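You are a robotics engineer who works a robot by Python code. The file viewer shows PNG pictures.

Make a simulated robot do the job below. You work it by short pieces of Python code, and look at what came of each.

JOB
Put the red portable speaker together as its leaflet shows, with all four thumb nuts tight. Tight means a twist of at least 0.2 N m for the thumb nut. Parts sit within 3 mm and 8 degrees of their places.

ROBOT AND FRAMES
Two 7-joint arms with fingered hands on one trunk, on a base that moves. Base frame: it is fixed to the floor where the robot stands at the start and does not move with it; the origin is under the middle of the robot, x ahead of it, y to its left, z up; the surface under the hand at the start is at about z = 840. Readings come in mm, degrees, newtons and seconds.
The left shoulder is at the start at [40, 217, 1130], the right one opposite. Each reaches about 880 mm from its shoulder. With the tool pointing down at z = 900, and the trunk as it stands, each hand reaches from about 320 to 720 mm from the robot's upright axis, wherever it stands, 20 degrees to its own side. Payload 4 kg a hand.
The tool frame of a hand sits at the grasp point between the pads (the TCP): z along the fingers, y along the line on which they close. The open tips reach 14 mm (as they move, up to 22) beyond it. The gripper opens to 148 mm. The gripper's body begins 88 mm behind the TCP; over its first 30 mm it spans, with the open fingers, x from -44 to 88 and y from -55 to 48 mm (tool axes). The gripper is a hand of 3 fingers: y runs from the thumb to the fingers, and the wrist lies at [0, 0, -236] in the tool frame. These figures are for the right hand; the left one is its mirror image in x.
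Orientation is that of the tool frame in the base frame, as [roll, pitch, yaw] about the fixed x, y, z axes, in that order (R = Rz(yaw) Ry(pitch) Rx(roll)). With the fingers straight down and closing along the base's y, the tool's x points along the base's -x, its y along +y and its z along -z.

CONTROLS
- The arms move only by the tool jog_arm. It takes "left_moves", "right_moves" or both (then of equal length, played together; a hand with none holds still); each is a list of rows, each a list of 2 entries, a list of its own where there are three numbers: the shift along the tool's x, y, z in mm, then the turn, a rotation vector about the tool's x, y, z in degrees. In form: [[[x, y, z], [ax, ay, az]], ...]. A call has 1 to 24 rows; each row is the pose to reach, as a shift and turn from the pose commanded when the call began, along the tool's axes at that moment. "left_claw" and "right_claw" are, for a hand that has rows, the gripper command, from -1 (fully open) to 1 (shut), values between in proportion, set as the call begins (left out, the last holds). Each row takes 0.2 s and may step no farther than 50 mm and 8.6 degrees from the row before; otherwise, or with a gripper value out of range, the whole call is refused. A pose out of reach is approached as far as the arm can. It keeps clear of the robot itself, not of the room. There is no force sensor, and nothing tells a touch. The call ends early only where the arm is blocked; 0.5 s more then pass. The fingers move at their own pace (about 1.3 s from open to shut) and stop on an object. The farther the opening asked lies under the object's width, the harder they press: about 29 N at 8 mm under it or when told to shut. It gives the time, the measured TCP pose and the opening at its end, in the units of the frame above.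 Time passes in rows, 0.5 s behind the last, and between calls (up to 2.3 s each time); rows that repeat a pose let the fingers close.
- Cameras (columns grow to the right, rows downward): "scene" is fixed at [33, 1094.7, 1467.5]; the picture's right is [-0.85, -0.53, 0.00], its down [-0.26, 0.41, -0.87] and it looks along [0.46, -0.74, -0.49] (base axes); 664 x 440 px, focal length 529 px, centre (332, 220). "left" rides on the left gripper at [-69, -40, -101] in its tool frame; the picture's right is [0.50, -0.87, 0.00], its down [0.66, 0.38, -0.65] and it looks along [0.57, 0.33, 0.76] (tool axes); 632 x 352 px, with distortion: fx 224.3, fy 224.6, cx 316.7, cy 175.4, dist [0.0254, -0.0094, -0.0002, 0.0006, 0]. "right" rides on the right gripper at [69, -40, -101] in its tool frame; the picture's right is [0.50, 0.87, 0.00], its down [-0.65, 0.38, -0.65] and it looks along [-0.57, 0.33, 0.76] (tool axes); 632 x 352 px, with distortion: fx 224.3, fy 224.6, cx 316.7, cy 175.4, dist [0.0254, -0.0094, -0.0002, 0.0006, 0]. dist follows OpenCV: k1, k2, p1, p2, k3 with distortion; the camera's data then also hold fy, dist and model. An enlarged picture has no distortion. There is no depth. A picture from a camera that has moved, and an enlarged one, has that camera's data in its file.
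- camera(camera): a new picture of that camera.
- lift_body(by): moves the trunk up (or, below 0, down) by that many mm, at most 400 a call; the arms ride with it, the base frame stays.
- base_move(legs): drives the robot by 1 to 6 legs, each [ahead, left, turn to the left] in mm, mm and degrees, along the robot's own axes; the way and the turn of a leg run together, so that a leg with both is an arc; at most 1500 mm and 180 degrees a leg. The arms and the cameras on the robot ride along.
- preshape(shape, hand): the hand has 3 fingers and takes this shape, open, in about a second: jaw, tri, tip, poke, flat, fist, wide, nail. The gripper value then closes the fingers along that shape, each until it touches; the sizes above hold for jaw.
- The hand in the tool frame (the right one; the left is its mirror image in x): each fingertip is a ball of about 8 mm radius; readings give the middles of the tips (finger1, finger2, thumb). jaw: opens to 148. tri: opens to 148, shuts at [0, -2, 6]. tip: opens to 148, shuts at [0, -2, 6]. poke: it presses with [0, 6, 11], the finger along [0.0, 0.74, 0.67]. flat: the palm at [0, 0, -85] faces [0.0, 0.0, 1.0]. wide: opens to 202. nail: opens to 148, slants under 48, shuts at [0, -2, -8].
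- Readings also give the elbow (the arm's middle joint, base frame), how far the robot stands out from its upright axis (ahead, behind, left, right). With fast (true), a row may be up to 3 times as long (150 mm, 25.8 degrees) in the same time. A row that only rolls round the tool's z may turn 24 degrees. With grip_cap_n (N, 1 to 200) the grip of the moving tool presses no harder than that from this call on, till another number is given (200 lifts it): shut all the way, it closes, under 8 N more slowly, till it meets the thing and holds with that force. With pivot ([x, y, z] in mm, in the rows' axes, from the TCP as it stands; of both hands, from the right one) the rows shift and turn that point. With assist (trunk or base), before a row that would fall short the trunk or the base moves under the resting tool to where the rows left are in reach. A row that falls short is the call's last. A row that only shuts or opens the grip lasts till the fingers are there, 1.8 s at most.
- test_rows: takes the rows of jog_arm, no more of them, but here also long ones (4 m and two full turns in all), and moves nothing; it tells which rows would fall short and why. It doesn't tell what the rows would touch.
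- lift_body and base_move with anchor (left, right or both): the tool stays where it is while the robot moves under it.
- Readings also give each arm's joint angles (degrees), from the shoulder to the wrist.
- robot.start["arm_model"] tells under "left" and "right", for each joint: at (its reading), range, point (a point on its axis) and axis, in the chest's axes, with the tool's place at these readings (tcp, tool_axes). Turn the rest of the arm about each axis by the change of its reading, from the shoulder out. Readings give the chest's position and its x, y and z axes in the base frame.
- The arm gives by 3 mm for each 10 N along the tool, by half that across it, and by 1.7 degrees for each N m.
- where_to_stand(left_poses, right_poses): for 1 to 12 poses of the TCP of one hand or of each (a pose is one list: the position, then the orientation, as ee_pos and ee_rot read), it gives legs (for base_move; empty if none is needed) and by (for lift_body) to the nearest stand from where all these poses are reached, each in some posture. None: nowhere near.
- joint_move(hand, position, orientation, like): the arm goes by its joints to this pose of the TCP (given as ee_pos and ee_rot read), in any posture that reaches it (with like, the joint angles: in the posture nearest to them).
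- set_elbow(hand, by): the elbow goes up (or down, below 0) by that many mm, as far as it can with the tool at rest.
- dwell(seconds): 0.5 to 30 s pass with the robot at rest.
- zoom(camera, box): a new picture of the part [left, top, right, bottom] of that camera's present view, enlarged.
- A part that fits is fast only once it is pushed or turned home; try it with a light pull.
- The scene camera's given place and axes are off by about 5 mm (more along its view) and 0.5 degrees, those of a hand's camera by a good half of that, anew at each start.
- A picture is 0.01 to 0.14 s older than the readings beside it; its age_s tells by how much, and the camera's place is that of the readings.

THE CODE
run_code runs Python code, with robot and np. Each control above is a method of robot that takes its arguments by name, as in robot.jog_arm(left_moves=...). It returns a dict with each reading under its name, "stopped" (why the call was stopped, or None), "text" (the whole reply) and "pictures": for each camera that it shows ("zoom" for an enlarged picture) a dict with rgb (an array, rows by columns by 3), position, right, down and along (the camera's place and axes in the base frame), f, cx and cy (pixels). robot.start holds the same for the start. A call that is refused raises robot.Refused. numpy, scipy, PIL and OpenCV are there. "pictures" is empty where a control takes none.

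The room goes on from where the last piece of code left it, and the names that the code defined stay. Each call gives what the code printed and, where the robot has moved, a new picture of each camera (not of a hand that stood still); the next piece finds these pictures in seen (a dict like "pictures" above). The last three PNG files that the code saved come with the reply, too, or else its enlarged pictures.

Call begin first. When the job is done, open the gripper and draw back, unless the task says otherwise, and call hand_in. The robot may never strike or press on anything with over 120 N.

Request:
begin()

```text
The code runs in /workdir/runs/start0.
clock: 0.0
left_ee_pos: [558.2, 145.5, 1188.9]
left_ee_rot: [-180.0, 0.0, 180.0]
left_opening: 148.0
left_shape: jaw
left_fingertips: [[-70.9, 41.2, 6.3], [70.7, 40.6, 6.1], [0.0, -82.2, 6.1]]
left_joint angles: [128.8, 15.9, -111.1, 56.1, -101.4, 130.0, -99.5]
left_elbow: [326.0, 290.1, 1344.7]
right_ee_pos: [445.8, -267.4, 1144.2]
right_ee_rot: [179.8, -0.2, 180.0]
right_opening: 147.6
right_shape: jaw
right_fingertips: [[70.4, 40.2, 6.1], [-70.3, 41.6, 5.8], [-0.2, -82.7, 5.1]]
right_joint angles: [123.4, 46.5, -91.6, 96.7, -117.9, 140.2, 90.2]
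right_elbow: [267.0, -461.3, 1278.3]
trunk travel left (down, up): [-300.0, 206.0]
robot x, y, heading: [-0.2, -0.4, -0.1]
stands out: [653.0, 276.0, 368.0, 530.0]
chest position: [4.8, -0.6, 1128.7]
chest axes: [[1.0, 0.0, -0.0046], [0.0, 1.0, 0.0008], [0.0046, -0.0008, 1.0]]
at 0 s; pictures: scene, right, left
```

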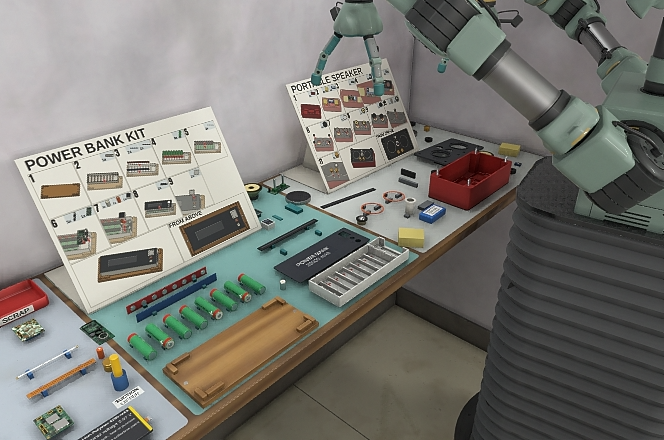

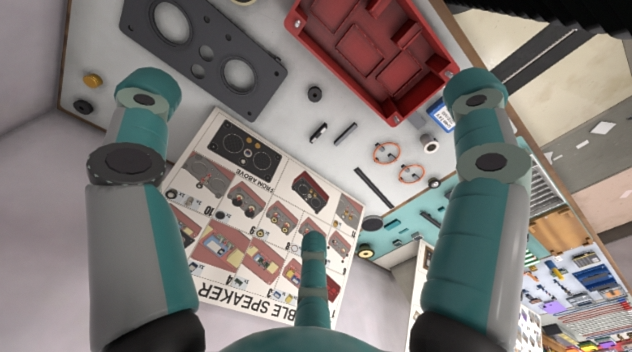

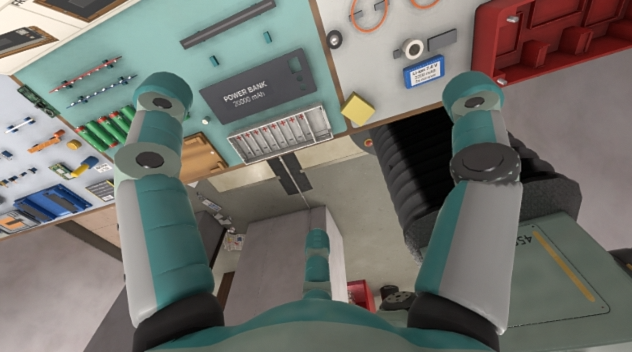

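```python
import os, json
from PIL import Image
print(os.getcwd())
print(robot.start.keys())
for k,v in robot.start.items():
    if k not in('pictures','text'): print(k,v)
for k,p in robot.start['pictures'].items():
    print(k,{a:b for a,b in p.items() if a!='rgb'})
z=robot.zoom(camera='scene',box=[280,50,430,200])
z=robot.zoom(camera='scene',box=[320,110,540,260])
z=robot.zoom(camera='right',box=[160,100,380,330])
```

```text
/workdir/runs/start0
dict_keys(['stopped', 'text', 'clock', 'left_ee_pos', 'left_ee_rot', 'left_opening', 'left_shape', 'left_fingertips', 'left_joint angles', 'left_elbow', 'right_ee_pos', 'right_ee_rot', 'right_opening', 'right_shape', 'right_fingertips', 'right_joint angles', 'right_elbow', 'trunk travel left (down, up)', 'robot x, y, heading', 'stands out', 'chest position', 'chest axes', 'pictures', 'arm_model'])
stopped None
clock 0.0
left_ee_pos [558.2, 145.5, 1188.9]
left_ee_rot [-180.0, 0.0, 180.0]
left_opening 148.0
left_shape jaw
left_fingertips [[-70.9, 41.2, 6.3], [70.7, 40.6, 6.1], [0.0, -82.2, 6.1]]
left_joint angles [128.8, 15.9, -111.1, 56.1, -101.4, 130.0, -99.5]
left_elbow [326.0, 290.1, 1344.7]
right_ee_pos [445.8, -267.4, 1144.2]
right_ee_rot [179.8, -0.2, 180.0]
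right_opening 147.6
right_shape jaw
right_fingertips [[70.4, 40.2, 6.1], [-70.3, 41.6, 5.8], [-0.2, -82.7, 5.1]]
right_joint angles [123.4, 46.5, -91.6, 96.7, -117.9, 140.2, 90.2]
right_elbow [267.0, -461.3, 1278.3]
trunk travel left (down, up) [-300.0, 206.0]
robot x, y, heading [-0.2, -0.4, -0.1]
stands out [653.0, 276.0, 368.0, 530.0]
chest position [4.8, -0.6, 1128.7]
chest axes [[1.0, 0.0, -0.0046], [0.0, 1.0, 0.0008], [0.0046, -0.0008, 1.0]]
arm_model {'left': {'at': [128.78, 15.87, -111.12, 56.13, -101.42, 130.04, -99.47], 'range': [[-66.0, 170.0], [-23.0, 147.0], [-147.0, 147.0], [2.0, 144.0], [-164.0, 164.0], [-164.0, 164.0], [-172.0, 172.0]], 'point': [[34.8, 147.3, 0.9], [34.8, 217.5, 0.8], [116.7, 247.5, 67.2], [320.5, 290.6, 218.5], [400.4, 259.8, 256.8], [545.7, 147.9, 302.0], [546.1, 147.8, 247.0]], 'axis': [[0.0, -1.0, 0.0008], [-0.6299, 0.0006, 0.7767], [-0.7471, -0.274, -0.6057], [0.5111, 0.3459, -0.7869], [-0.7693, 0.5924, -0.2393], [-0.1471, 0.8546, 0.4981], [-0.0085, 0.001, 1.0]], 'slides': [False, False, False, False, False, False, False], 'tcp': [547.7, 147.7, 66.4], 'tool_axes': [[-1.0, -0.0004, -0.0085], [-0.0004, 1.0, -0.001], [0.0085, -0.001, -1.0]]}, 'right': {'at': [123.36, 46.5, -91.64, 96.68, -117.9, 140.23, 90.19], 'range': [[-66.0, 170.0], [-23.0, 147.0], [-147.0, 147.0], [2.0, 144.0], [-164.0, 164.0], [-164.0, 164.0], [-172.0, 172.0]], 'point': [[34.8, -145.5, 1.1], [34.8, -215.7, 1.2], [97.6, -295.1, 43.0], [262.8, -459.8, 151.9], [330.8, -410.7, 194.0], [434.5, -265.7, 256.4], [434.9, -265.7, 201.4]], 'axis': [[0.0, -1.0, 0.0008], [0.5538, -0.0007, -0.8327], [0.5732, -0.725, 0.3818], [-0.5363, 0.0203, 0.8438], [0.5487, 0.768, 0.3303], [0.001, 0.8657, -0.5005], [0.008, -0.0004, -1.0]], 'slides': [False, False, False, False, False, False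, False], 'tcp': [436.4, -265.7, 20.7], 'tool_axes': [[-1.0, -0.0001, -0.008], [-0.0001, 1.0, -0.0004], [0.008, -0.0004, -1.0]]}}
scene {'position': array([  33. , 1094.7, 1467.5]), 'right': array([-0.8467, -0.532 ,  0.    ]), 'down': array([-0.2591,  0.4123, -0.8734]), 'along': array([ 0.4647, -0.7395, -0.487 ]), 'f': 528.6, 'cx': 332.0, 'cy': 220.0, 'age_s': 0.049}
right {'position': array([ 378.2, -307.1, 1244.5]), 'right': array([-0.5001,  0.866 ,  0.0016]), 'down': array([0.656 , 0.3777, 0.6535]), 'along': array([ 0.5653,  0.3278, -0.7569]), 'f': 224.3, 'cx': 316.7, 'cy': 175.4, 'fy': 224.6, 'dist': array([ 0.0254, -0.0094, -0.0002,  0.0006,  0.    ]), 'model': 'radial', 'age_s': 0.046}
left {'position': array([ 625.4,  106.5, 1289.2]), 'right': array([-5.001e-01, -8.659e-01, -3.000e-04]), 'down': array([-0.6549,  0.378 ,  0.6544]), 'along': array([-0.5667,  0.3274, -0.7561]), 'f': 224.3, 'cx': 316.7, 'cy': 175.4, 'fy': 224.6, 'dist': array([ 0.0254, -0.0094, -0.0002,  0.0006,  0.    ]), 'model': 'radial', 'age_s': 0.032}
at 0 s; pictures: 002_zoom.png, 003_zoom.png, 004_zoom.png
```

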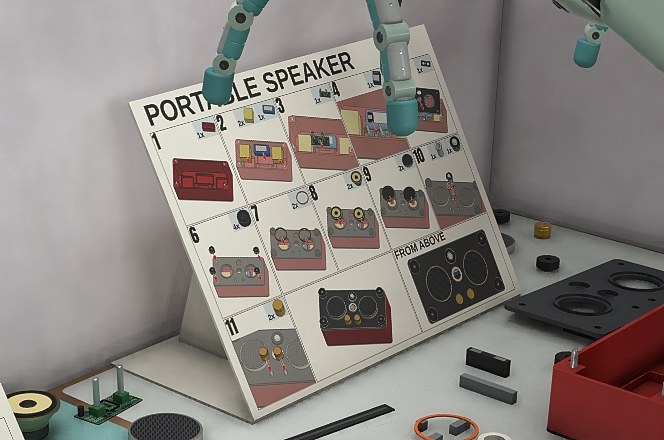

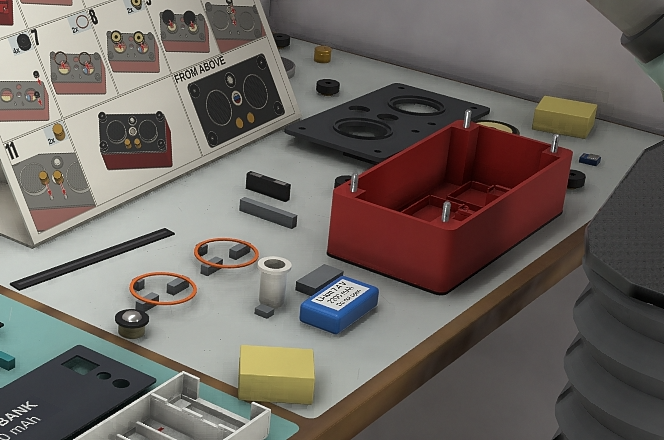

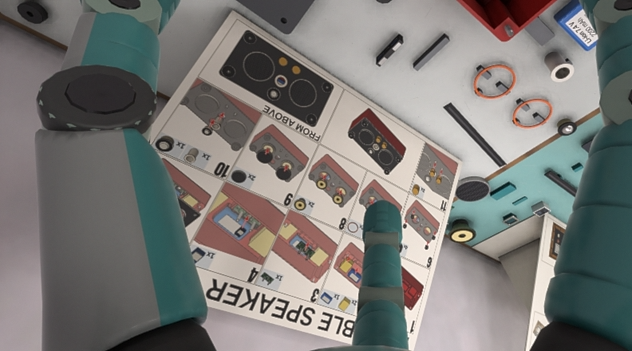

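```python
import cv2, time
from scipy.spatial.transform import Rotation as Rot
np.set_printoptions(precision=1,suppress=True,linewidth=160)
cnt=[0]
def save(img,name=None):
    cnt[0]+=1
    fn=name or f'im{cnt[0]:04d}.png'
    Image.fromarray(np.ascontiguousarray(img).astype(np.uint8)).save(fn)
    return fn
def zoom(cam,box):
    return robot.zoom(camera=cam,box=[int(round(b)) for b in box])['pictures']['zoom']
def tile(ims,cols=2):
    h=max(i.shape[0] for i in ims);w=max(i.shape[1] for i in ims)
    rows=(len(ims)+cols-1)//cols
    o=np.zeros((rows*h,cols*w,3),np.uint8)
    for k,i in enumerate(ims):
        o[(k//cols)*h:(k//cols)*h+i.shape[0],(k%cols)*w:(k%cols)*w+i.shape[1]]=i
    return o
ims=[zoom('scene',b)['rgb'] for b in ([290,78,370,131],[335,68,415,121],[300,112,380,165],[345,100,425,153])]
save(tile(ims))
ims=[zoom('scene',b)['rgb'] for b in ([305,140,385,193],[345,120,425,173])]
save(tile(ims))
```

```text
at 0 s; pictures: im0001.png, im0002.png
```

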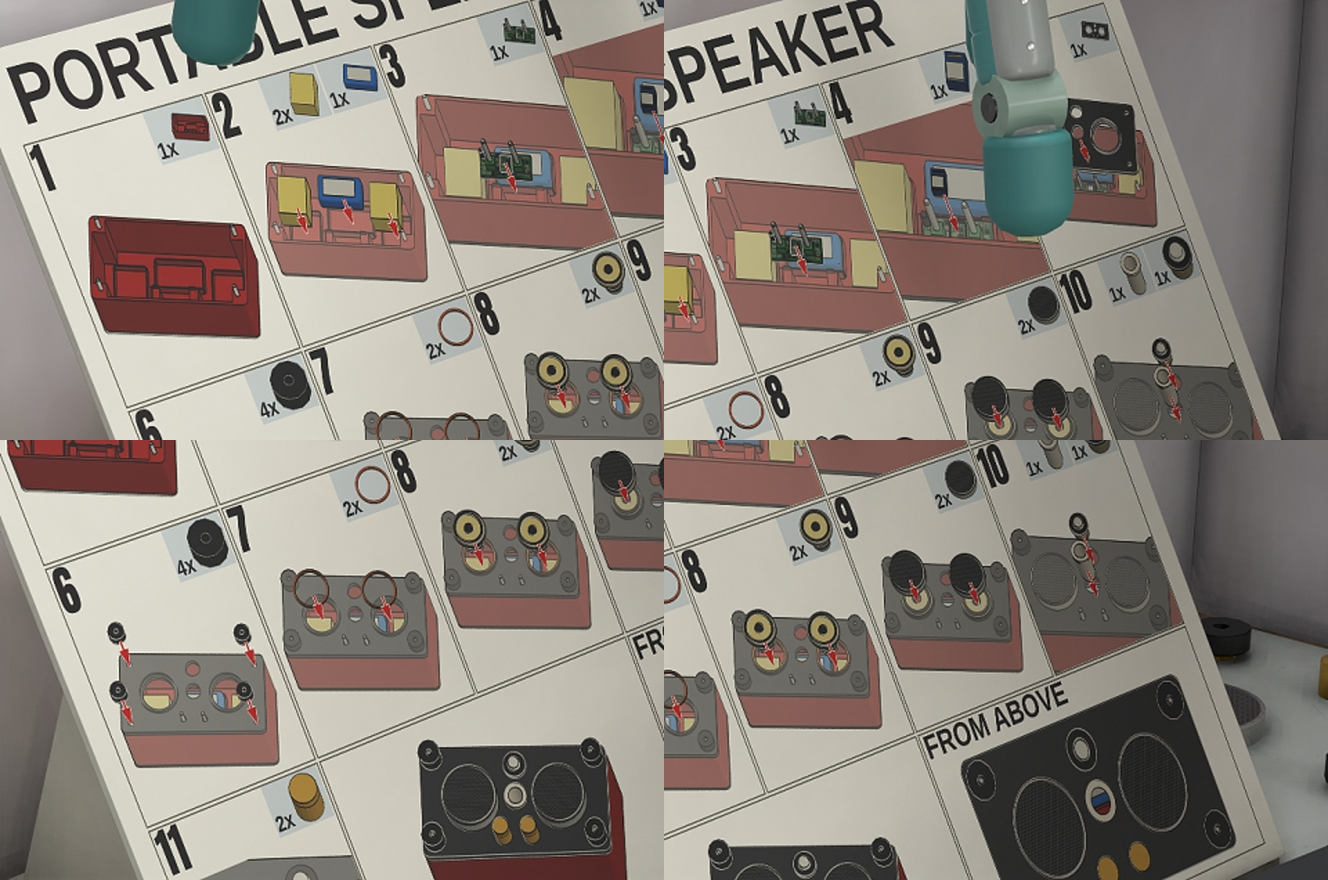

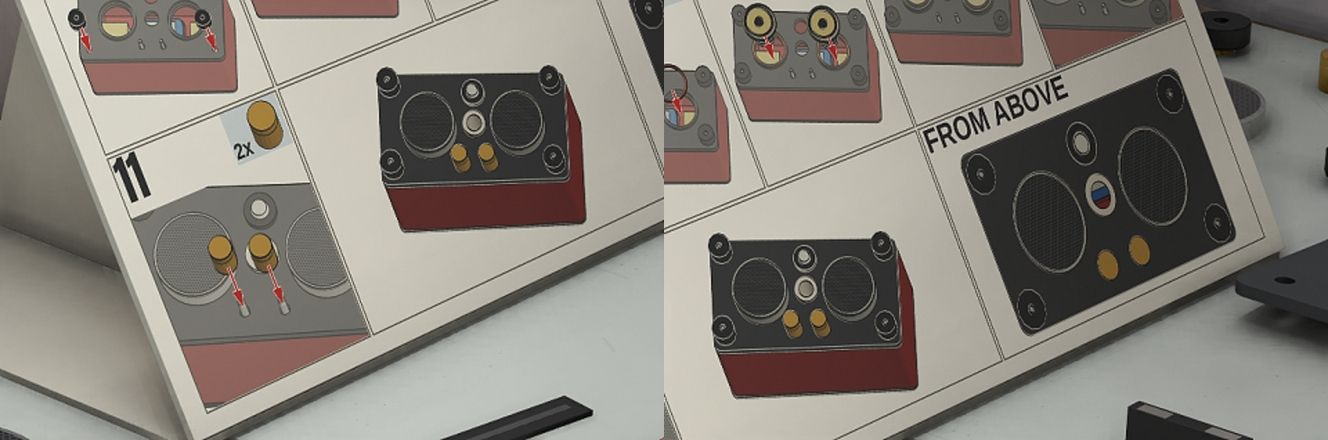

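```python
S={'r':robot.start}
def upd(r):
    S['r']=r
    if r.get('stopped'): print('STOPPED:',r['stopped'])
    return r
def Rm(rpy): return Rot.from_euler('xyz',rpy,degrees=True).as_matrix()
def pose(h):
    r=S['r']; return np.array(r[h+'_ee_pos'],float),Rm(r[h+'_ee_rot'])
def ray(p,u,v):
    if 'dist' in p and p.get('dist') is not None:
        K=np.array([[p['f'],0,p['cx']],[0,p.get('fy',p['f']),p['cy']],[0,0,1.]])
        x,y=cv2.undistortPoints(np.array([[[u,v]]],float),K,np.array(p['dist'],float))[0,0]
    else:
        x=(u-p['cx'])/p['f'];y=(v-p['cy'])/p.get('fy',p['f'])
    d=p['along']+x*p['right']+y*p['down']
    return np.array(p['position'],float),d/np.linalg.norm(d)
def onz(p,u,v,z):
    o,d=ray(p,u,v); return o+d*(z-o[2])/d[2]
def proj(p,X):
    X=np.atleast_2d(np.array(X,float))-p['position']
    c=np.stack([X@p['right'],X@p['down'],X@p['along']],1)
    x=c[:,0]/c[:,2];y=c[:,1]/c[:,2]
    if 'dist' in p and p.get('dist') is not None:
        k1,k2,p1,p2,k3=p['dist'];r2=x*x+y*y;s=1+k1*r2+k2*r2*r2
        x,y=x*s+2*p1*x*y+p2*(r2+2*x*x),y*s+p1*(r2+2*y*y)+2*p2*x*y
    return np.stack([p['cx']+p['f']*x,p['cy']+p.get('fy',p['f'])*y],1)
def tri(obs):
    A=np.zeros((3,3));b=np.zeros(3);rs=[]
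    for p,u,v in obs:
        o,d=ray(p,u,v);M=np.eye(3)-np.outer(d,d);A+=M;b+=M@o;rs.append((o,M))
    X=np.linalg.solve(A,b)
    return X,[round(float(np.linalg.norm(M@(X-o))),2) for o,M in rs]
P0=robot.start['pictures']
z=zoom('right',[50,0,300,139]);print({a:b for a,b in z.items() if a!='rgb'},z['rgb'].shape)
z2=zoom('right',[260,0,510,139])
z3=zoom('right',[290,110,500,270])
z4=zoom('left',[300,0,560,145])
save(tile([z['rgb'],z2['rgb'],z3['rgb'],z4['rgb']]))
for uv in [(296,22),(394,118),(449,75),(314,93),(92,80),(83,107),(366,252),(372,223)]:
    print(uv,onz(P0['right'],*uv,840))
print(robot.start['text'])
```

```text
{'position': array([ 378.2, -307.1, 1244.5]), 'right': array([-0.5,  0.9,  0. ]), 'down': array([0.7, 0.4, 0.7]), 'along': array([ 0.6,  0.3, -0.8]), 'f': 573.5, 'cx': 674.2, 'cy': 442.5, 'age_s': 0.046} (351, 632, 3)
(296, 22) [ 434.7 -309.4  840. ]
(394, 118) [477.7 -75.3 840. ]
(449, 75) [372.1 -49.4 840. ]
(314, 93) [ 512.8 -234.3  840. ]
(92, 80) [ 685.9 -575.6  840. ]
(83, 107) [ 752.1 -592.9  840. ]
(366, 252) [891.8 181.4 840. ]
(372, 223) [758.3  98.8 840. ]
clock: 0.0
left_ee_pos: [558.2, 145.5, 1188.9]
left_ee_rot: [-180.0, 0.0, 180.0]
left_opening: 148.0
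left_shape: jaw
left_fingertips: [[-70.9, 41.2, 6.3], [70.7, 40.6, 6.1], [0.0, -82.2, 6.1]]
left_joint angles: [128.8, 15.9, -111.1, 56.1, -101.4, 130.0, -99.5]
left_elbow: [326.0, 290.1, 1344.7]
right_ee_pos: [445.8, -267.4, 1144.2]
right_ee_rot: [179.8, -0.2, 180.0]
right_opening: 147.6
right_shape: jaw
right_fingertips: [[70.4, 40.2, 6.1], [-70.3, 41.6, 5.8], [-0.2, -82.7, 5.1]]
right_joint angles: [123.4, 46.5, -91.6, 96.7, -117.9, 140.2, 90.2]
right_elbow: [267.0, -461.3, 1278.3]
trunk travel left (down, up): [-300.0, 206.0]
robot x, y, heading: [-0.2, -0.4, -0.1]
stands out: [653.0, 276.0, 368.0, 530.0]
chest position: [4.8, -0.6, 1128.7]
chest axes: [[1.0, 0.0, -0.0046], [0.0, 1.0, 0.0008], [0.0046, -0.0008, 1.0]]
at 0 s; pictures: im0003.png
```

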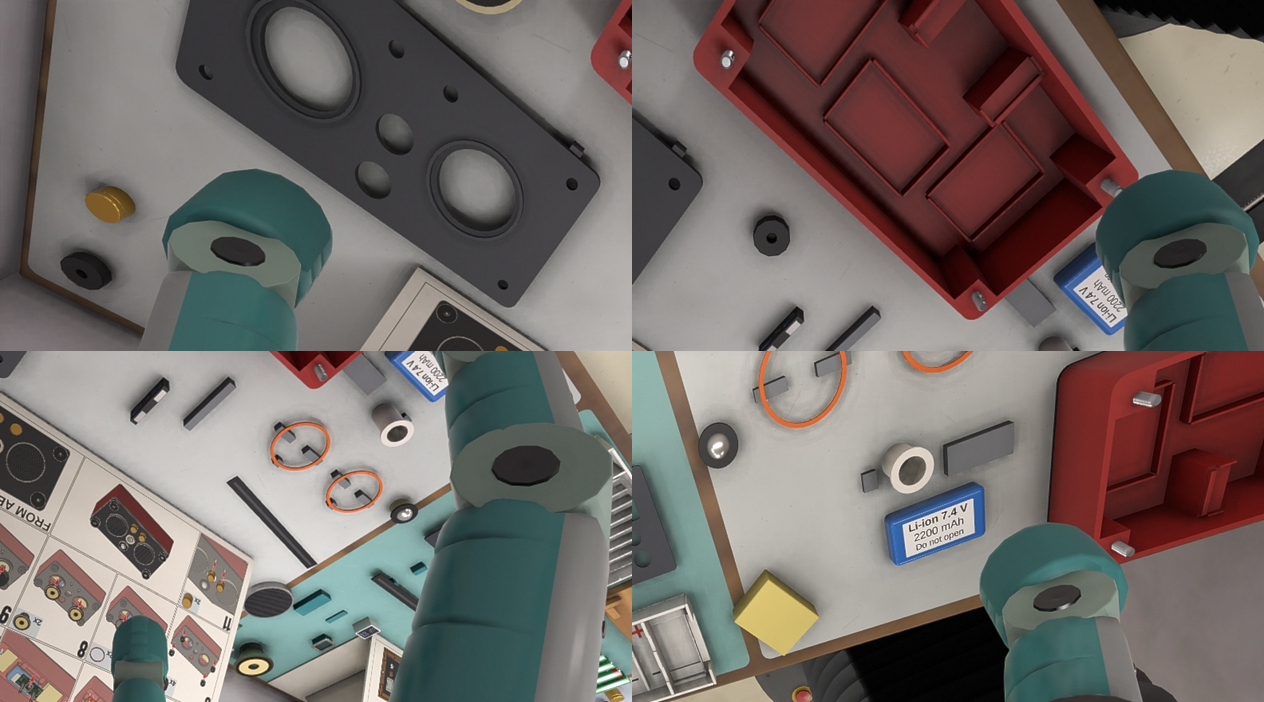

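```python
np.set_printoptions(precision=2,suppress=True,linewidth=160)
CMD={h:pose(h) for h in('left','right')}
def sync(h): CMD[h]=pose(h)
def Rz(a): return Rot.from_euler('z',a,degrees=True).as_matrix()
def Rx(a): return Rot.from_euler('x',a,degrees=True).as_matrix()
def Ry(a): return Rot.from_euler('y',a,degrees=True).as_matrix()
D0=np.diag([-1.,1,-1])
def down(yaw=0): return Rz(yaw)@D0
def rel(h,p,R):
    p0,R0=CMD[h]
    return [[float(x) for x in R0.T@(np.array(p)-p0)],[float(x) for x in Rot.from_matrix(R0.T@R).as_rotvec(degrees=True)]]
def interp(p0,R0,p1,R1,step,ang):
    rv=Rot.from_matrix(R0.T@R1).as_rotvec()
    n=int(max(1,np.ceil(np.linalg.norm(p1-p0)/step-1e-6),np.ceil(np.degrees(np.linalg.norm(rv))/ang-1e-6)))
    return [(p0+(p1-p0)*k/n,R0@Rot.from_rotvec(rv*k/n).as_matrix()) for k in range(1,n+1)]
def play(h,seq,claw=None,cap=None,**kw):
    i=0
    while i<len(seq):
        ch=seq[i:i+24]
        # keep each call under 170 deg of turn
        n=len(ch)
        for k,(p,R) in enumerate(ch):
            if np.linalg.norm(rel(h,p,R)[1])>165: n=max(k,1);break
        ch=ch[:n]
        a={h+'_moves':[rel(h,p,R) for p,R in ch]}
        if claw is not None: a[h+'_claw']=float(claw)
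        if cap is not None: a['grip_cap_n']=cap
        a.update(kw)
        r=upd(robot.jog_arm(**a))
        CMD[h]=(np.array(ch[-1][0],float),ch[-1][1])
        if r.get('stopped'):
            print(r['text'][:600]); sync(h); return False
        i+=n
    return True
def move(h,p=None,R=None,step=40,ang=8,claw=None,cap=None,hold=0,**kw):
    p0,R0=CMD[h]
    p=p0 if p is None else np.array(p,float);R=R0 if R is None else R
    seq=interp(p0,R0,p,R,step,ang)
    seq+= [seq[-1]]*hold
    return play(h,seq,claw,cap,**kw)
def grip(h,claw,cap=None): return move(h,claw=claw,cap=cap)
def yawof(R): 
    M=R@D0.T; return np.degrees(np.arctan2(M[1,0],M[0,0]))
def st(h):
    r=S['r'];p,R=pose(h)
    e=Rot.from_matrix(R@CMD[h][1].T).as_rotvec(degrees=True)
    print(h,'pos',p,'yaw %.1f'%yawof(R),'err',p-CMD[h][0],e,'open',r[h+'_opening'],'tips',r[h+'_fingertips'],'j',r[h+'_joint angles'])
for c in (-0.5,0,0.25,0.5,0.75,1):
    grip('right',c); print(c,S['r']['right_opening'],S['r']['right_fingertips'])
print(S['r']['text'])
grip('right',-1)
upd(robot.preshape(shape='nail',hand='right'))
for c in (-1,0,0.3,0.4,0.5,0.6,0.7,0.8,0.9,1):
    grip('right',c); print(c,S['r']['right_opening'],S['r']['right_fingertips'])
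st('right')
```

```text
-0.5 107.5 [[54.3, 32.4, 6.8], [-54.8, 33.0, 6.5], [0.0, -63.5, 5.7]]
0 73.7 [[37.5, 22.7, 5.3], [-37.8, 21.6, 6.1], [0.4, -44.8, 6.3]]
0.25 55.3 [[30.5, 17.3, 5.5], [-30.1, 18.1, 5.0], [-0.5, -34.4, 5.8]]
0.5 34.8 [[21.2, 10.9, 4.5], [-20.8, 12.7, 4.9], [-0.3, -24.9, 6.3]]
0.75 19.1 [[10.2, 5.6, 3.1], [-10.6, 4.7, 2.7], [-0.2, -14.1, 3.4]]
1 0.1 [[5.6, 3.4, 5.7], [-5.7, 2.5, 6.1], [0.6, -5.7, 4.9]]
clock: 9.2
left_ee_pos: [558.1, 145.7, 1189.0]
left_ee_rot: [179.9, -0.1, 180.0]
left_opening: 148.0
left_shape: jaw
left_fingertips: [[-70.9, 41.2, 6.3], [70.7, 40.6, 6.1], [0.0, -82.2, 6.1]]
left_joint angles: [128.8, 15.8, -111.2, 56.0, -101.4, 130.1, -99.6]
left_elbow: [326.0, 290.1, 1344.7]
right_ee_pos: [446.1, -266.1, 1145.9]
right_ee_rot: [179.8, -0.2, 180.0]
right_opening: 0.1
right_shape: jaw
right_fingertips: [[5.6, 3.4, 5.7], [-5.7, 2.5, 6.1], [0.6, -5.7, 4.9]]
right_joint angles: [123.5, 46.4, -91.6, 96.8, -117.8, 140.4, 90.3]
right_elbow: [268.5, -461.1, 1279.4]
right joints allow a turn about the tool's z of: [90.0, -260.0]
trunk travel left (down, up): [-300.0, 206.0]
robot x, y, heading: [-0.2, -0.4, -0.1]
stands out: [653.0, 276.0, 367.0, 530.0]
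chest position: [4.8, -0.6, 1128.7]
chest axes: [[1.0, 0.0, -0.0046], [0.0, 1.0, 0.0008], [0.0046, -0.0008, 1.0]]
-1 147.0 [[70.7, 41.2, 5.9], [-71.4, 41.3, 5.7], [1.6, -82.0, 5.7]]
0 72.0 [[38.3, 22.3, 6.5], [-38.8, 22.4, 5.9], [0.8, -44.2, 6.1]]
0.3 51.0 [[28.2, 15.6, -5.4], [-27.4, 15.7, -5.8], [-0.2, -32.7, -6.0]]
0.4 42.6 [[26.4, 13.8, -9.3], [-25.2, 14.0, -9.3], [0.2, -29.0, -7.7]]
0.5 36.1 [[22.1, 11.5, -8.9], [-22.1, 12.7, -8.6], [-0.2, -26.1, -7.7]]
0.6 28.8 [[19.8, 11.2, -8.8], [-19.7, 11.0, -9.3], [0.2, -22.9, -8.4]]
0.7 22.4 [[16.0, 9.2, -8.9], [-16.1, 9.4, -9.1], [0.8, -18.7, -8.6]]
0.8 14.6 [[11.8, 7.2, -10.5], [-12.8, 6.5, -10.6], [-0.2, -14.6, -8.6]]
0.9 7.0 [[10.5, 4.6, -8.3], [-9.6, 5.8, -9.1], [0.3, -12.1, -7.6]]
1 0.2 [[4.5, 2.9, -8.9], [-5.9, 3.8, -9.0], [-0.5, -5.4, -9.7]]
right pos [ 446.1 -266.1 1145.9] yaw -0.0 err [0.3 1.3 1.7] [0. 0. 0.] open 0.2 tips [[4.5, 2.9, -8.9], [-5.9, 3.8, -9.0], [-0.5, -5.4, -9.7]] j [123.5, 46.4, -91.6, 96.8, -117.8, 140.4, 90.3]
at 22 s; pictures: scene, right
```

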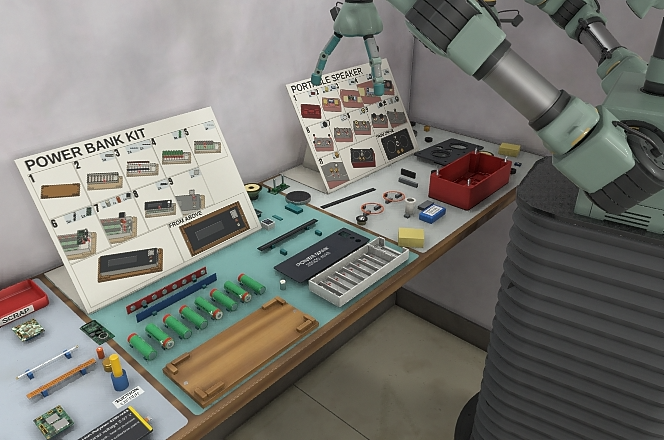

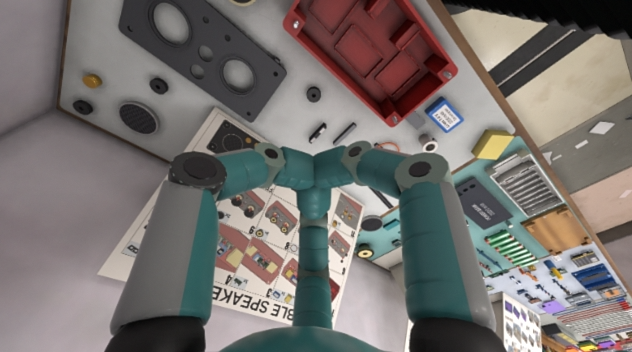

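```python
sc=seen['scene'];rc=seen['right']
print('leaf TR',tri([(sc,386,58),(rc,97,275)]))
print('leaf BL',tri([(sc,329,193),(rc,365,208)]))
print('leaf BR',tri([(sc,416,152),(rc,215,106)]))
print('leaf TL',tri([(sc,286,84),(rc,337,322)]))
print('driver',tri([(sc,252,187),(rc,366,252)]))
print('grille',tri([(sc,298,196),(rc,372,223)]))
print('stud',tri([(sc,475,147),(rc,296,22)]),tri([(sc,437,168),(rc,394,118)]),tri([(sc,468,177),(rc,449,75)]))
for n,uv in dict(pbTR=(211,107),pbBR=(262,227),pbBL=(88,313),edge1=(423,257),edge2=(519,185),edge3=(190,420)).items(): print(n,onz(sc,*uv,840))
z=zoom('scene',[230,160,340,233]);z2=zoom('scene',[400,110,530,196])
save(tile([z['rgb'],z2['rgb']]))
```

```text
leaf TR (array([ 780.2 , -409.57, 1106.07]), [3.0, 3.0])
leaf BL (array([707.81,  36.13, 849.51]), [0.31, 0.31])
leaf BR (array([ 637.95, -381.45,  833.7 ]), [7.45, 7.45])
leaf TL (array([ 846.58,   13.05, 1097.49]), [15.92, 15.92])
driver (array([864.52, 155.74, 869.94]), [5.78, 5.78])
grille (array([758.69,  99.24, 848.49]), [5.8, 5.8])
stud (array([ 428.86, -304.86,  921.85]), [7.88, 7.88]) (array([ 464.64, -113.65,  918.4 ]), [7.71, 7.71]) (array([377.21, -96.25, 922.91]), [6.28, 6.28])
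pbTR [1524.8  -380.29  840.  ]
pbBR [754.68 259.5  840.  ]
pbBL [826.31 681.97 840.  ]
edge1 [377.36 176.32 840.  ]
edge2 [ 299.58 -301.63  840.  ]
edge3 [489.06 756.49 840.  ]
at 22 s; pictures: im0004.png
```

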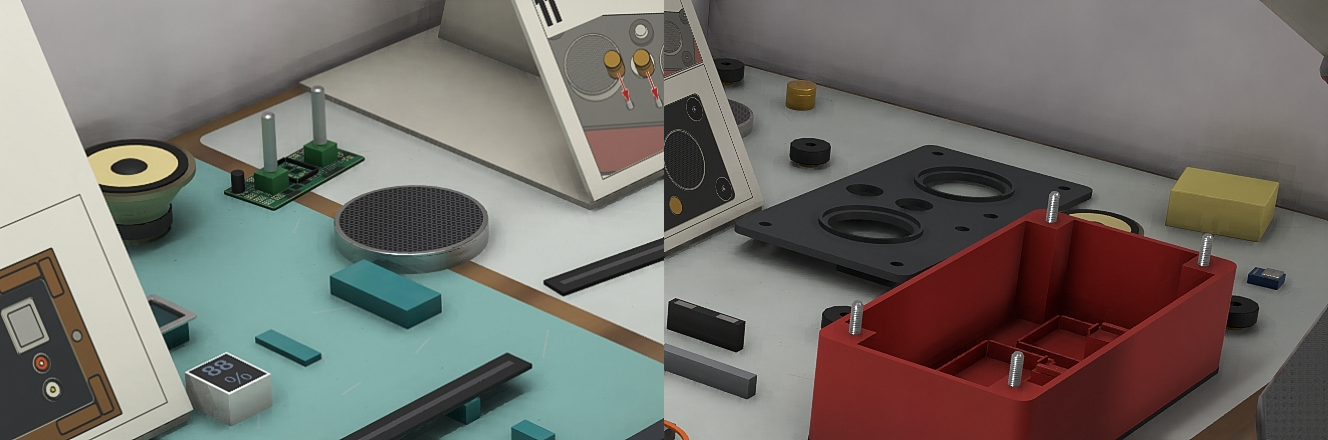

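```python
def cam(c): 
    r=robot.camera(camera=c); return r['pictures'][c]
def hires(c,nx=3,ny=3,box=None):
    W,H=(664,440) if c=='scene' else (632,352)
    l,t,r,b=box or (0,0,W,H)
    out=[]
    for j in range(ny):
        for i in range(nx):
            out.append(zoom(c,[l+(r-l)*i/nx,t+(b-t)*j/ny,l+(r-l)*(i+1)/nx,t+(b-t)*(j+1)/ny]))
    return out
def ortho(ps,z,x0,x1,y0,y1,res,grid=None):
    # picture: up = +x, right = -y
    if isinstance(ps,dict): ps=[ps]
    xs=np.arange(x1,x0,-res);ys=np.arange(y1,y0,-res)
    X,Y=np.meshgrid(xs,ys,indexing='ij')
    Pn=np.stack([X.ravel(),Y.ravel(),np.full(X.size,z)],1)
    o=np.zeros(X.shape+(3,),np.uint8)
    for p in ps:
        uv=proj(p,Pn).astype(np.float32);h,w=p['rgb'].shape[:2]
        ok=((Pn-p['position'])@p['along']>1)&(uv[:,0]>=0)&(uv[:,0]<=w)&(uv[:,1]>=0)&(uv[:,1]<=h)
        m=cv2.remap(p['rgb'],uv[:,0].reshape(X.shape)-.5,uv[:,1].reshape(X.shape)-.5,cv2.INTER_CUBIC,borderMode=cv2.BORDER_REPLICATE)
        ok=ok.reshape(X.shape);o[ok]=m[ok]
    if grid:
        for gx in np.arange(np.ceil(x0/grid)*grid,x1,grid):
            v=int(round((x1-gx)/res));cv2.putText(o,'%d'%gx,(1,v+4),0,0.42,(255,255,0),1)
            for gy in np.arange(np.ceil(y0/grid)*grid,y1,grid):
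                u=int(round((y1-gy)/res));cv2.drawMarker(o,(u,v),(0,255,255),cv2.MARKER_CROSS,5,1)
        for gy in np.arange(np.ceil(y0/grid)*grid,y1,grid):
            u=int(round((y1-gy)/res));cv2.putText(o,'%d'%gy,(u-14,11),0,0.42,(255,255,0),1)
    return o
upd(robot.preshape(shape='wide',hand='right'))
move('right',[430,-430,1120],down(-30),claw=-1)
st('right')
A1=hires('right')
save(ortho(A1,840,250,850,-750,-100,0.6,50))
```

```text
STOPPED: stopped in row 4 (right hand): the arm was blocked; the commanded pose is now the measured one
clock: 24.6
left_ee_pos: [559.3, 146.5, 1189.9]
left_ee_rot: [-180.0, -0.1, 180.0]
left_opening: 148.0
left_shape: jaw
left_fingertips: [[-70.9, 41.2, 6.3], [70.7, 40.6, 6.1], [0.0, -82.2, 6.1]]
left_joint angles: [128.8, 15.8, -111.2, 56.0, -101.4, 130.1, -99.6]
left_elbow: [326.0, 290.1, 1344.7]
right_ee_pos: [440.1, -329.5, 1136.3]
right_ee_rot: [179.8, -0.2, 168.2]
right_opening: 201.4
right_shape: wide
right_fingertips: [[95.6, 54.4, -11.9], [-96.0, 54.5, -11.0], [0.0, -109.2, -14.0]]
right_joint angles: [125.6, 54.0, -95.7, 96.5, -121.5, 142.4, 91.9]
right_elbow: [233.8, -494.9, 1264.6]

right pos [ 440.1 -329.5 1136.3] yaw -11.8 err [0. 0. 0.] [0. 0. 0.] open 201.4 tips [[95.6, 54.4, -11.9], [-96.0, 54.5, -11.0], [0.0, -109.2, -14.0]] j [125.6, 54.0, -95.7, 96.5, -121.5, 142.4, 91.9]
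at 25 s; pictures: scene, right, im0005.png
```

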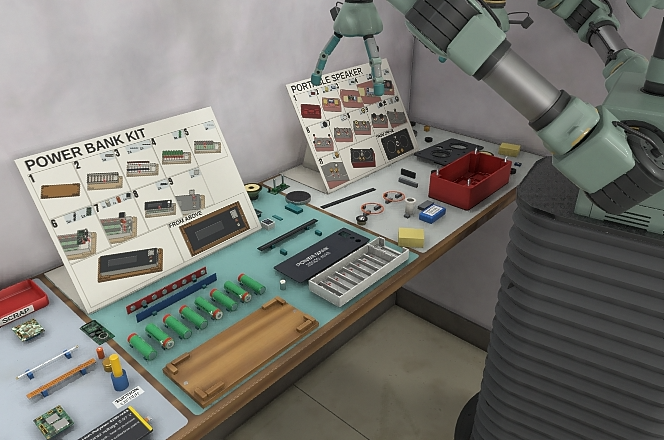

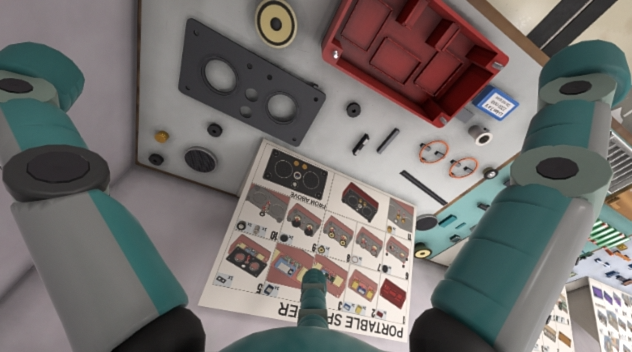

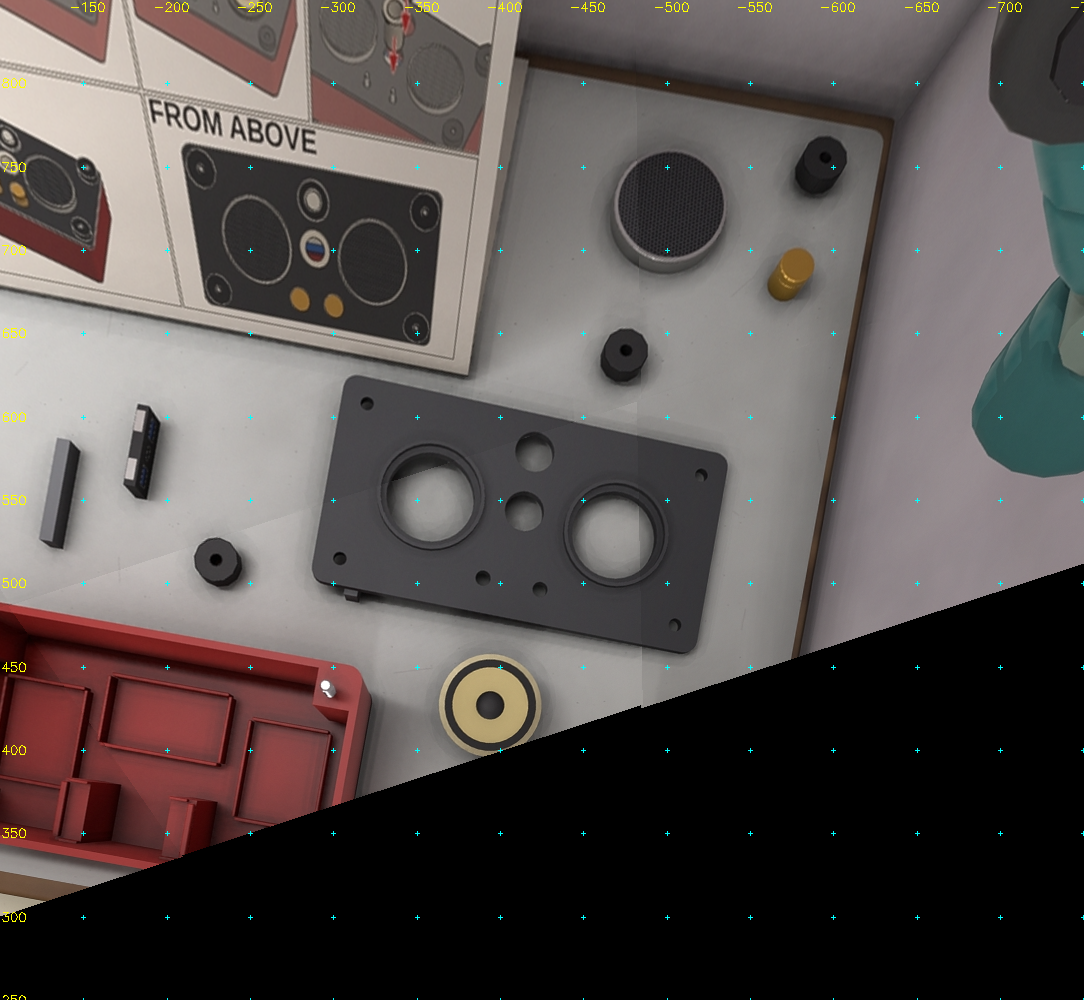

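```python
move('right',[445,-240,1140],down(0),step=25)
st('right');print(S['r']['right_elbow'],S['r']['stands out'])
sc=seen['scene']
for uv in [(517,190),(519,180),(530,165),(510,250),(495,320),(480,400),(456,432)]:
    o,d=ray(sc,*uv)
    print(uv,[ (o+d*(y-o[1])/d[1]).round() for y in (150,75,0,-75)])
B1=hires('right')
save(ortho(B1,840,250,900,-650,250,0.75,50))
L1=hires('left')
save(ortho(L1,840,100,900,-350,550,0.8,50))
```

```text
right pos [ 445.  -241.5 1139.4] yaw -0.3 err [ 0.  -1.5 -0.6] [-0.3  0.  -0.3] open 201.4 tips [[95.6, 54.4, -11.9], [-96.0, 54.5, -11.0], [0.0, -109.2, -14.0]] j [121.2, 43.9, -88.9, 98.7, -117.1, 139.2, 96.2]
[282.4, -447.4, 1276.1] [653.0, 276.0, 367.0, 517.0]
(517, 190) [array([ 215.,  150., 1032.]), array([230.,  75., 998.]), array([244.,   0., 963.]), array([259., -75., 928.])]
(519, 180) [array([ 215.,  150., 1053.]), array([ 229.,   75., 1020.]), array([244.,   0., 987.]), array([258., -75., 954.])]
(530, 165) [array([ 201.,  150., 1086.]), array([ 214.,   75., 1056.]), array([ 228.,    0., 1026.]), array([241., -75., 996.])]
(510, 250) [array([207., 150., 901.]), array([221.,  75., 856.]), array([235.,   0., 811.]), array([248., -75., 766.])]
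(495, 320) [array([210., 150., 721.]), array([224.,  75., 662.]), array([238.,   0., 603.]), array([252., -75., 543.])]
(480, 400) [array([209., 150., 477.]), array([223.,  75., 398.]), array([237.,   0., 320.]), array([251., -75., 241.])]
(456, 432) [array([252., 150., 336.]), array([270.,  75., 246.]), array([287.,   0., 156.]), array([304., -75.,  66.])]
at 26 s; pictures: scene, right, im0006.png, im0007.png
```

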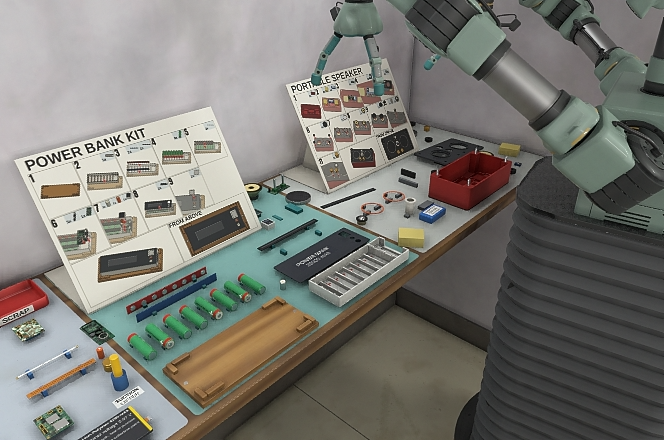

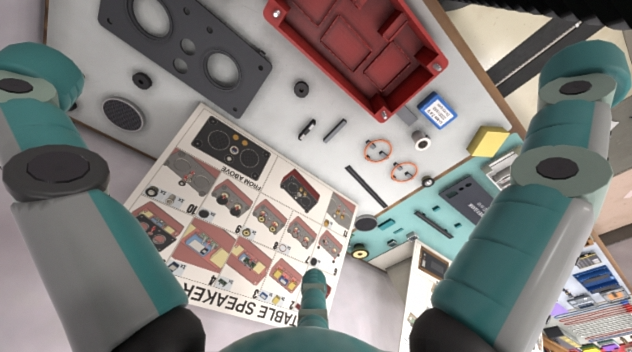

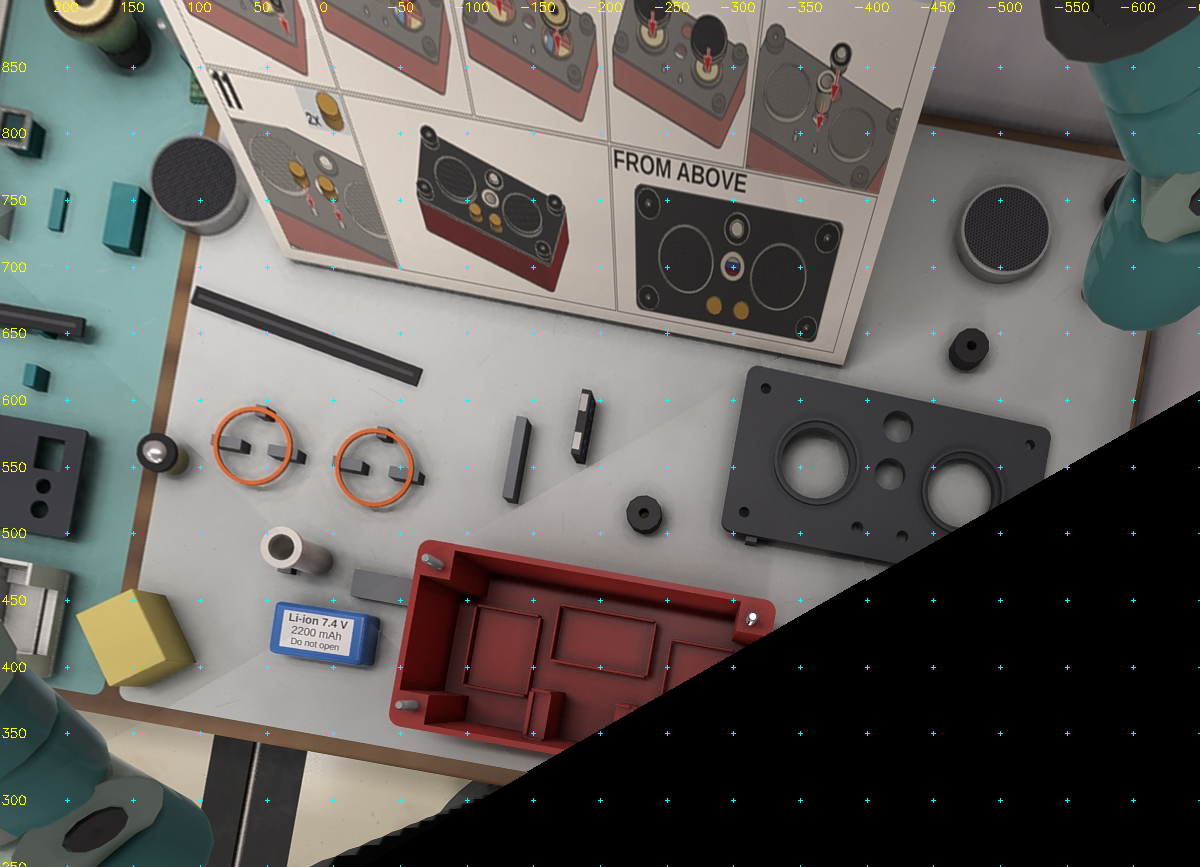

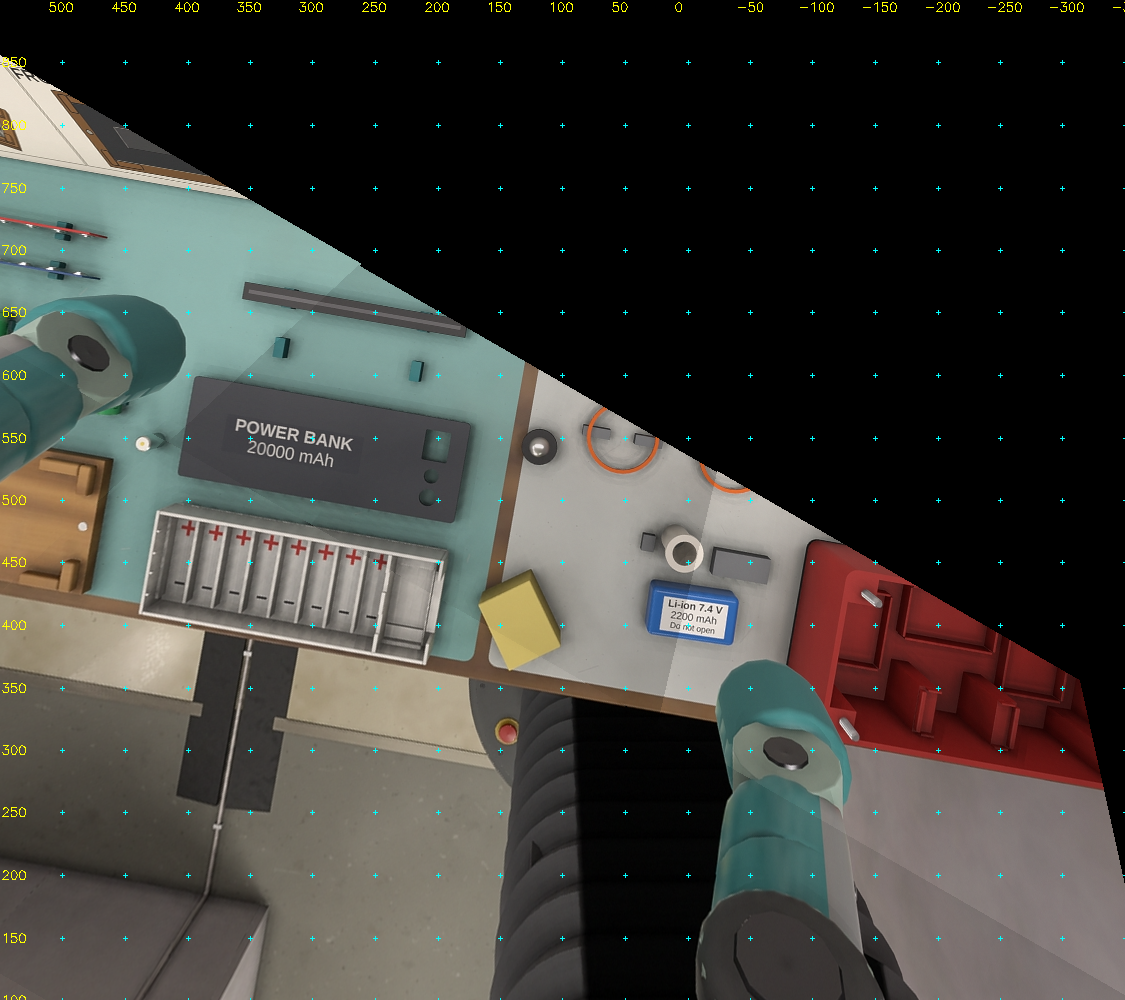

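```python
WB=Rz(-10.)
def pose(h):
    r=S['r']; return WB.T@np.array(r[h+'_ee_pos'],float),WB.T@Rm(r[h+'_ee_rot'])
def elbow(h): return WB.T@np.array(S['r'][h+'_elbow'])
def conv(p,c=None):
    q=dict(p)
    for k in('position','right','down','along'): q[k]=WB.T@np.array(p[k],float)
    q['cam']=c
    if c in('left','right'): q['tool']=pose(c)
    return q
def zoom(c,box):
    r=robot.zoom(camera=c,box=[int(round(b)) for b in box])
    return conv(r['pictures']['zoom'],c)
def cam(c): return conv(robot.camera(camera=c)['pictures'][c],c)
def tobase(p,R): return [float(x) for x in WB@np.array(p,float)],[float(x) for x in Rot.from_matrix(WB@R).as_euler('xyz',degrees=True)]
def basepose():
    x,y,h=S['r']['robot x, y, heading'];q=WB.T@np.array([x,y,0]);return q[0],q[1],h+10
def st(h):
    r=S['r'];p,R=pose(h)
    e=Rot.from_matrix(R@CMD[h][1].T).as_rotvec(degrees=True)
    print(h,'pos',p,'yaw %.1f'%yawof(R),'err',p-CMD[h][0],e,'open',r[h+'_opening'],'j',r[h+'_joint angles'],'elb',elbow(h).round())
def gobase(u,v,hd):
    u0,v0,h0=basepose()
    d=Rz(h0).T@np.array([u-u0,v-v0,0])
    legs=[]
    if np.hypot(d[0],d[1])>2: legs.append([float(d[0]),float(d[1]),0])
    if abs(hd-h0)>0.5: legs.append([0,0,float(hd-h0)])
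    if legs: upd(robot.base_move(legs=legs))
    sync('left');sync('right');print('base',np.round(basepose(),1))
class Guard(Exception): pass
def play(h,seq,claw=None,cap=None,**kw):
    i=0
    while i<len(seq):
        ev=elbow('right')[1]
        room=max(8,(ev+435)*0.9) if h=='right' else 1e9
        ch=seq[i:i+24];n=len(ch);p0,R0=CMD[h]
        for k,(p,R) in enumerate(ch):
            a=np.linalg.norm(rel(h,p,R)[1])
            w=np.linalg.norm((p-236*R[:,2])-(p0-236*R0[:,2]))
            if a>165 or w>room: n=max(k,1);break
        ch=ch[:n]
        a={h+'_moves':[rel(h,p,R) for p,R in ch]}
        if claw is not None: a[h+'_claw']=float(claw)
        if cap is not None: a['grip_cap_n']=cap
        a.update(kw)
        r=upd(robot.jog_arm(**a))
        CMD[h]=(np.array(ch[-1][0],float),ch[-1][1])
        if r.get('stopped'):
            sync(h); st(h); raise Guard(r['stopped'])
        e2=elbow('right')[1]
        if h=='right' and e2<-405 and e2<ev-2: st(h); raise Guard('elbow near wall')
        i+=n
    return True
gobase(-10,170,0)
st('left');st('right');print(S['r']['stands out'])
```

```text
base [-13.  172.3  -0.1]
left pos [ 547.95  313.72 1189.2 ] yaw 0.0 err [0. 0. 0.] [0. 0. 0.] open 148.0 j [128.8, 15.8, -111.3, 56.1, -101.4, 130.2, -99.7] elb [ 315.  460. 1345.]
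right pos [ 434.9   -73.09 1137.5 ] yaw -0.4 err [0. 0. 0.] [0. 0. 0.] open 201.4 j [121.2, 43.9, -88.8, 98.6, -117.1, 139.1, 96.3] elb [ 272. -279. 1274.]
[653.0, 276.0, 366.0, 518.0]
at 28 s; pictures: scene, right, left
```

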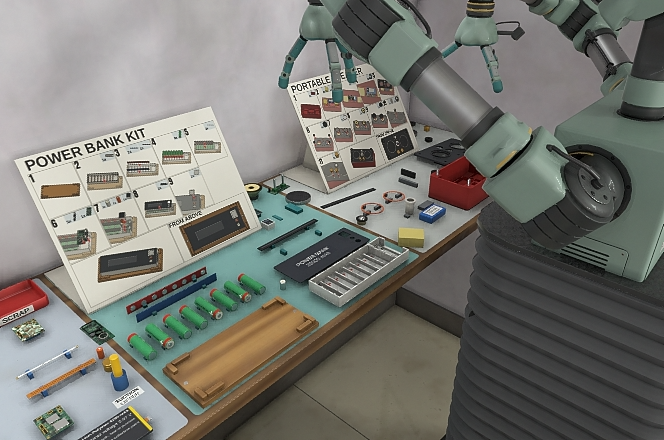

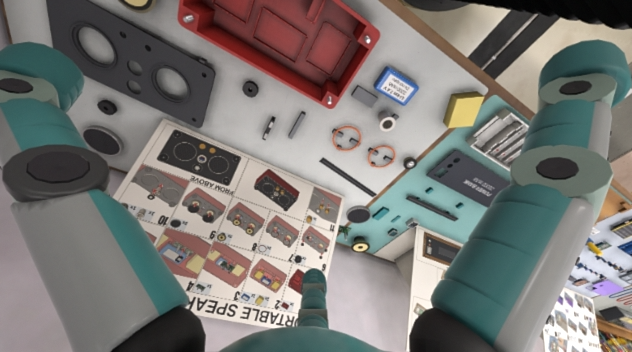

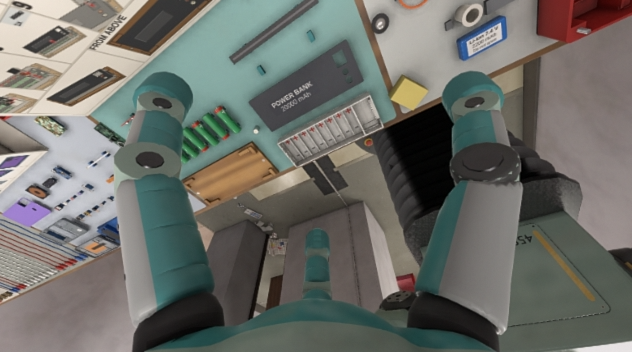

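```python
def planeview(ps,o,ex,ey,w,h,res):
    if isinstance(ps,dict): ps=[ps]
    a,b=np.meshgrid(np.arange(0,w,res),np.arange(0,h,res))
    Pn=np.array(o)+a.reshape(-1,1)*np.array(ex)+b.reshape(-1,1)*np.array(ey)
    out=np.zeros(a.shape+(3,),np.uint8)
    for p in ps:
        uv=proj(p,Pn).astype(np.float32);hh,ww=p['rgb'].shape[:2]
        ok=(((Pn-p['position'])@p['along']>1)&(uv[:,0]>=0)&(uv[:,0]<=ww)&(uv[:,1]>=0)&(uv[:,1]<=hh)).reshape(a.shape)
        m=cv2.remap(p['rgb'],uv[:,0].reshape(a.shape)-.5,uv[:,1].reshape(a.shape)-.5,cv2.INTER_CUBIC,borderMode=cv2.BORDER_REPLICATE)
        out[ok]=m[ok]
    return out
def shots(c,pts,margin=4,minw=105):
    p=cam(c);uv=proj(p,pts);H,W=p['rgb'].shape[:2]
    l,t=np.maximum(uv.min(0)-margin,0);r,b=np.minimum(uv.max(0)+margin,[W,H])
    return p,(l,t,r,b)
move('right',[570,-50,1100],down(-30))
st('right')
LF=hires('right',4,4,box=(130,60,500,340))
ey=np.array([-150,0,-262.]);ey/=np.linalg.norm(ey)
im=planeview(LF,[842,175,1108],[0,-1,0],ey,460,310,0.3)
save(im)
```

```text
right pos [ 568.78  -47.45 1101.6 ] yaw -30.1 err [-1.22  2.55  1.6 ] [-0.09  0.05 -0.1 ] open 201.4 j [112.6, 28.4, -92.0, 66.4, -124.7, 134.0, 110.0] elb [ 340. -194. 1257.]
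at 30 s; pictures: scene, right, im0008.png
```

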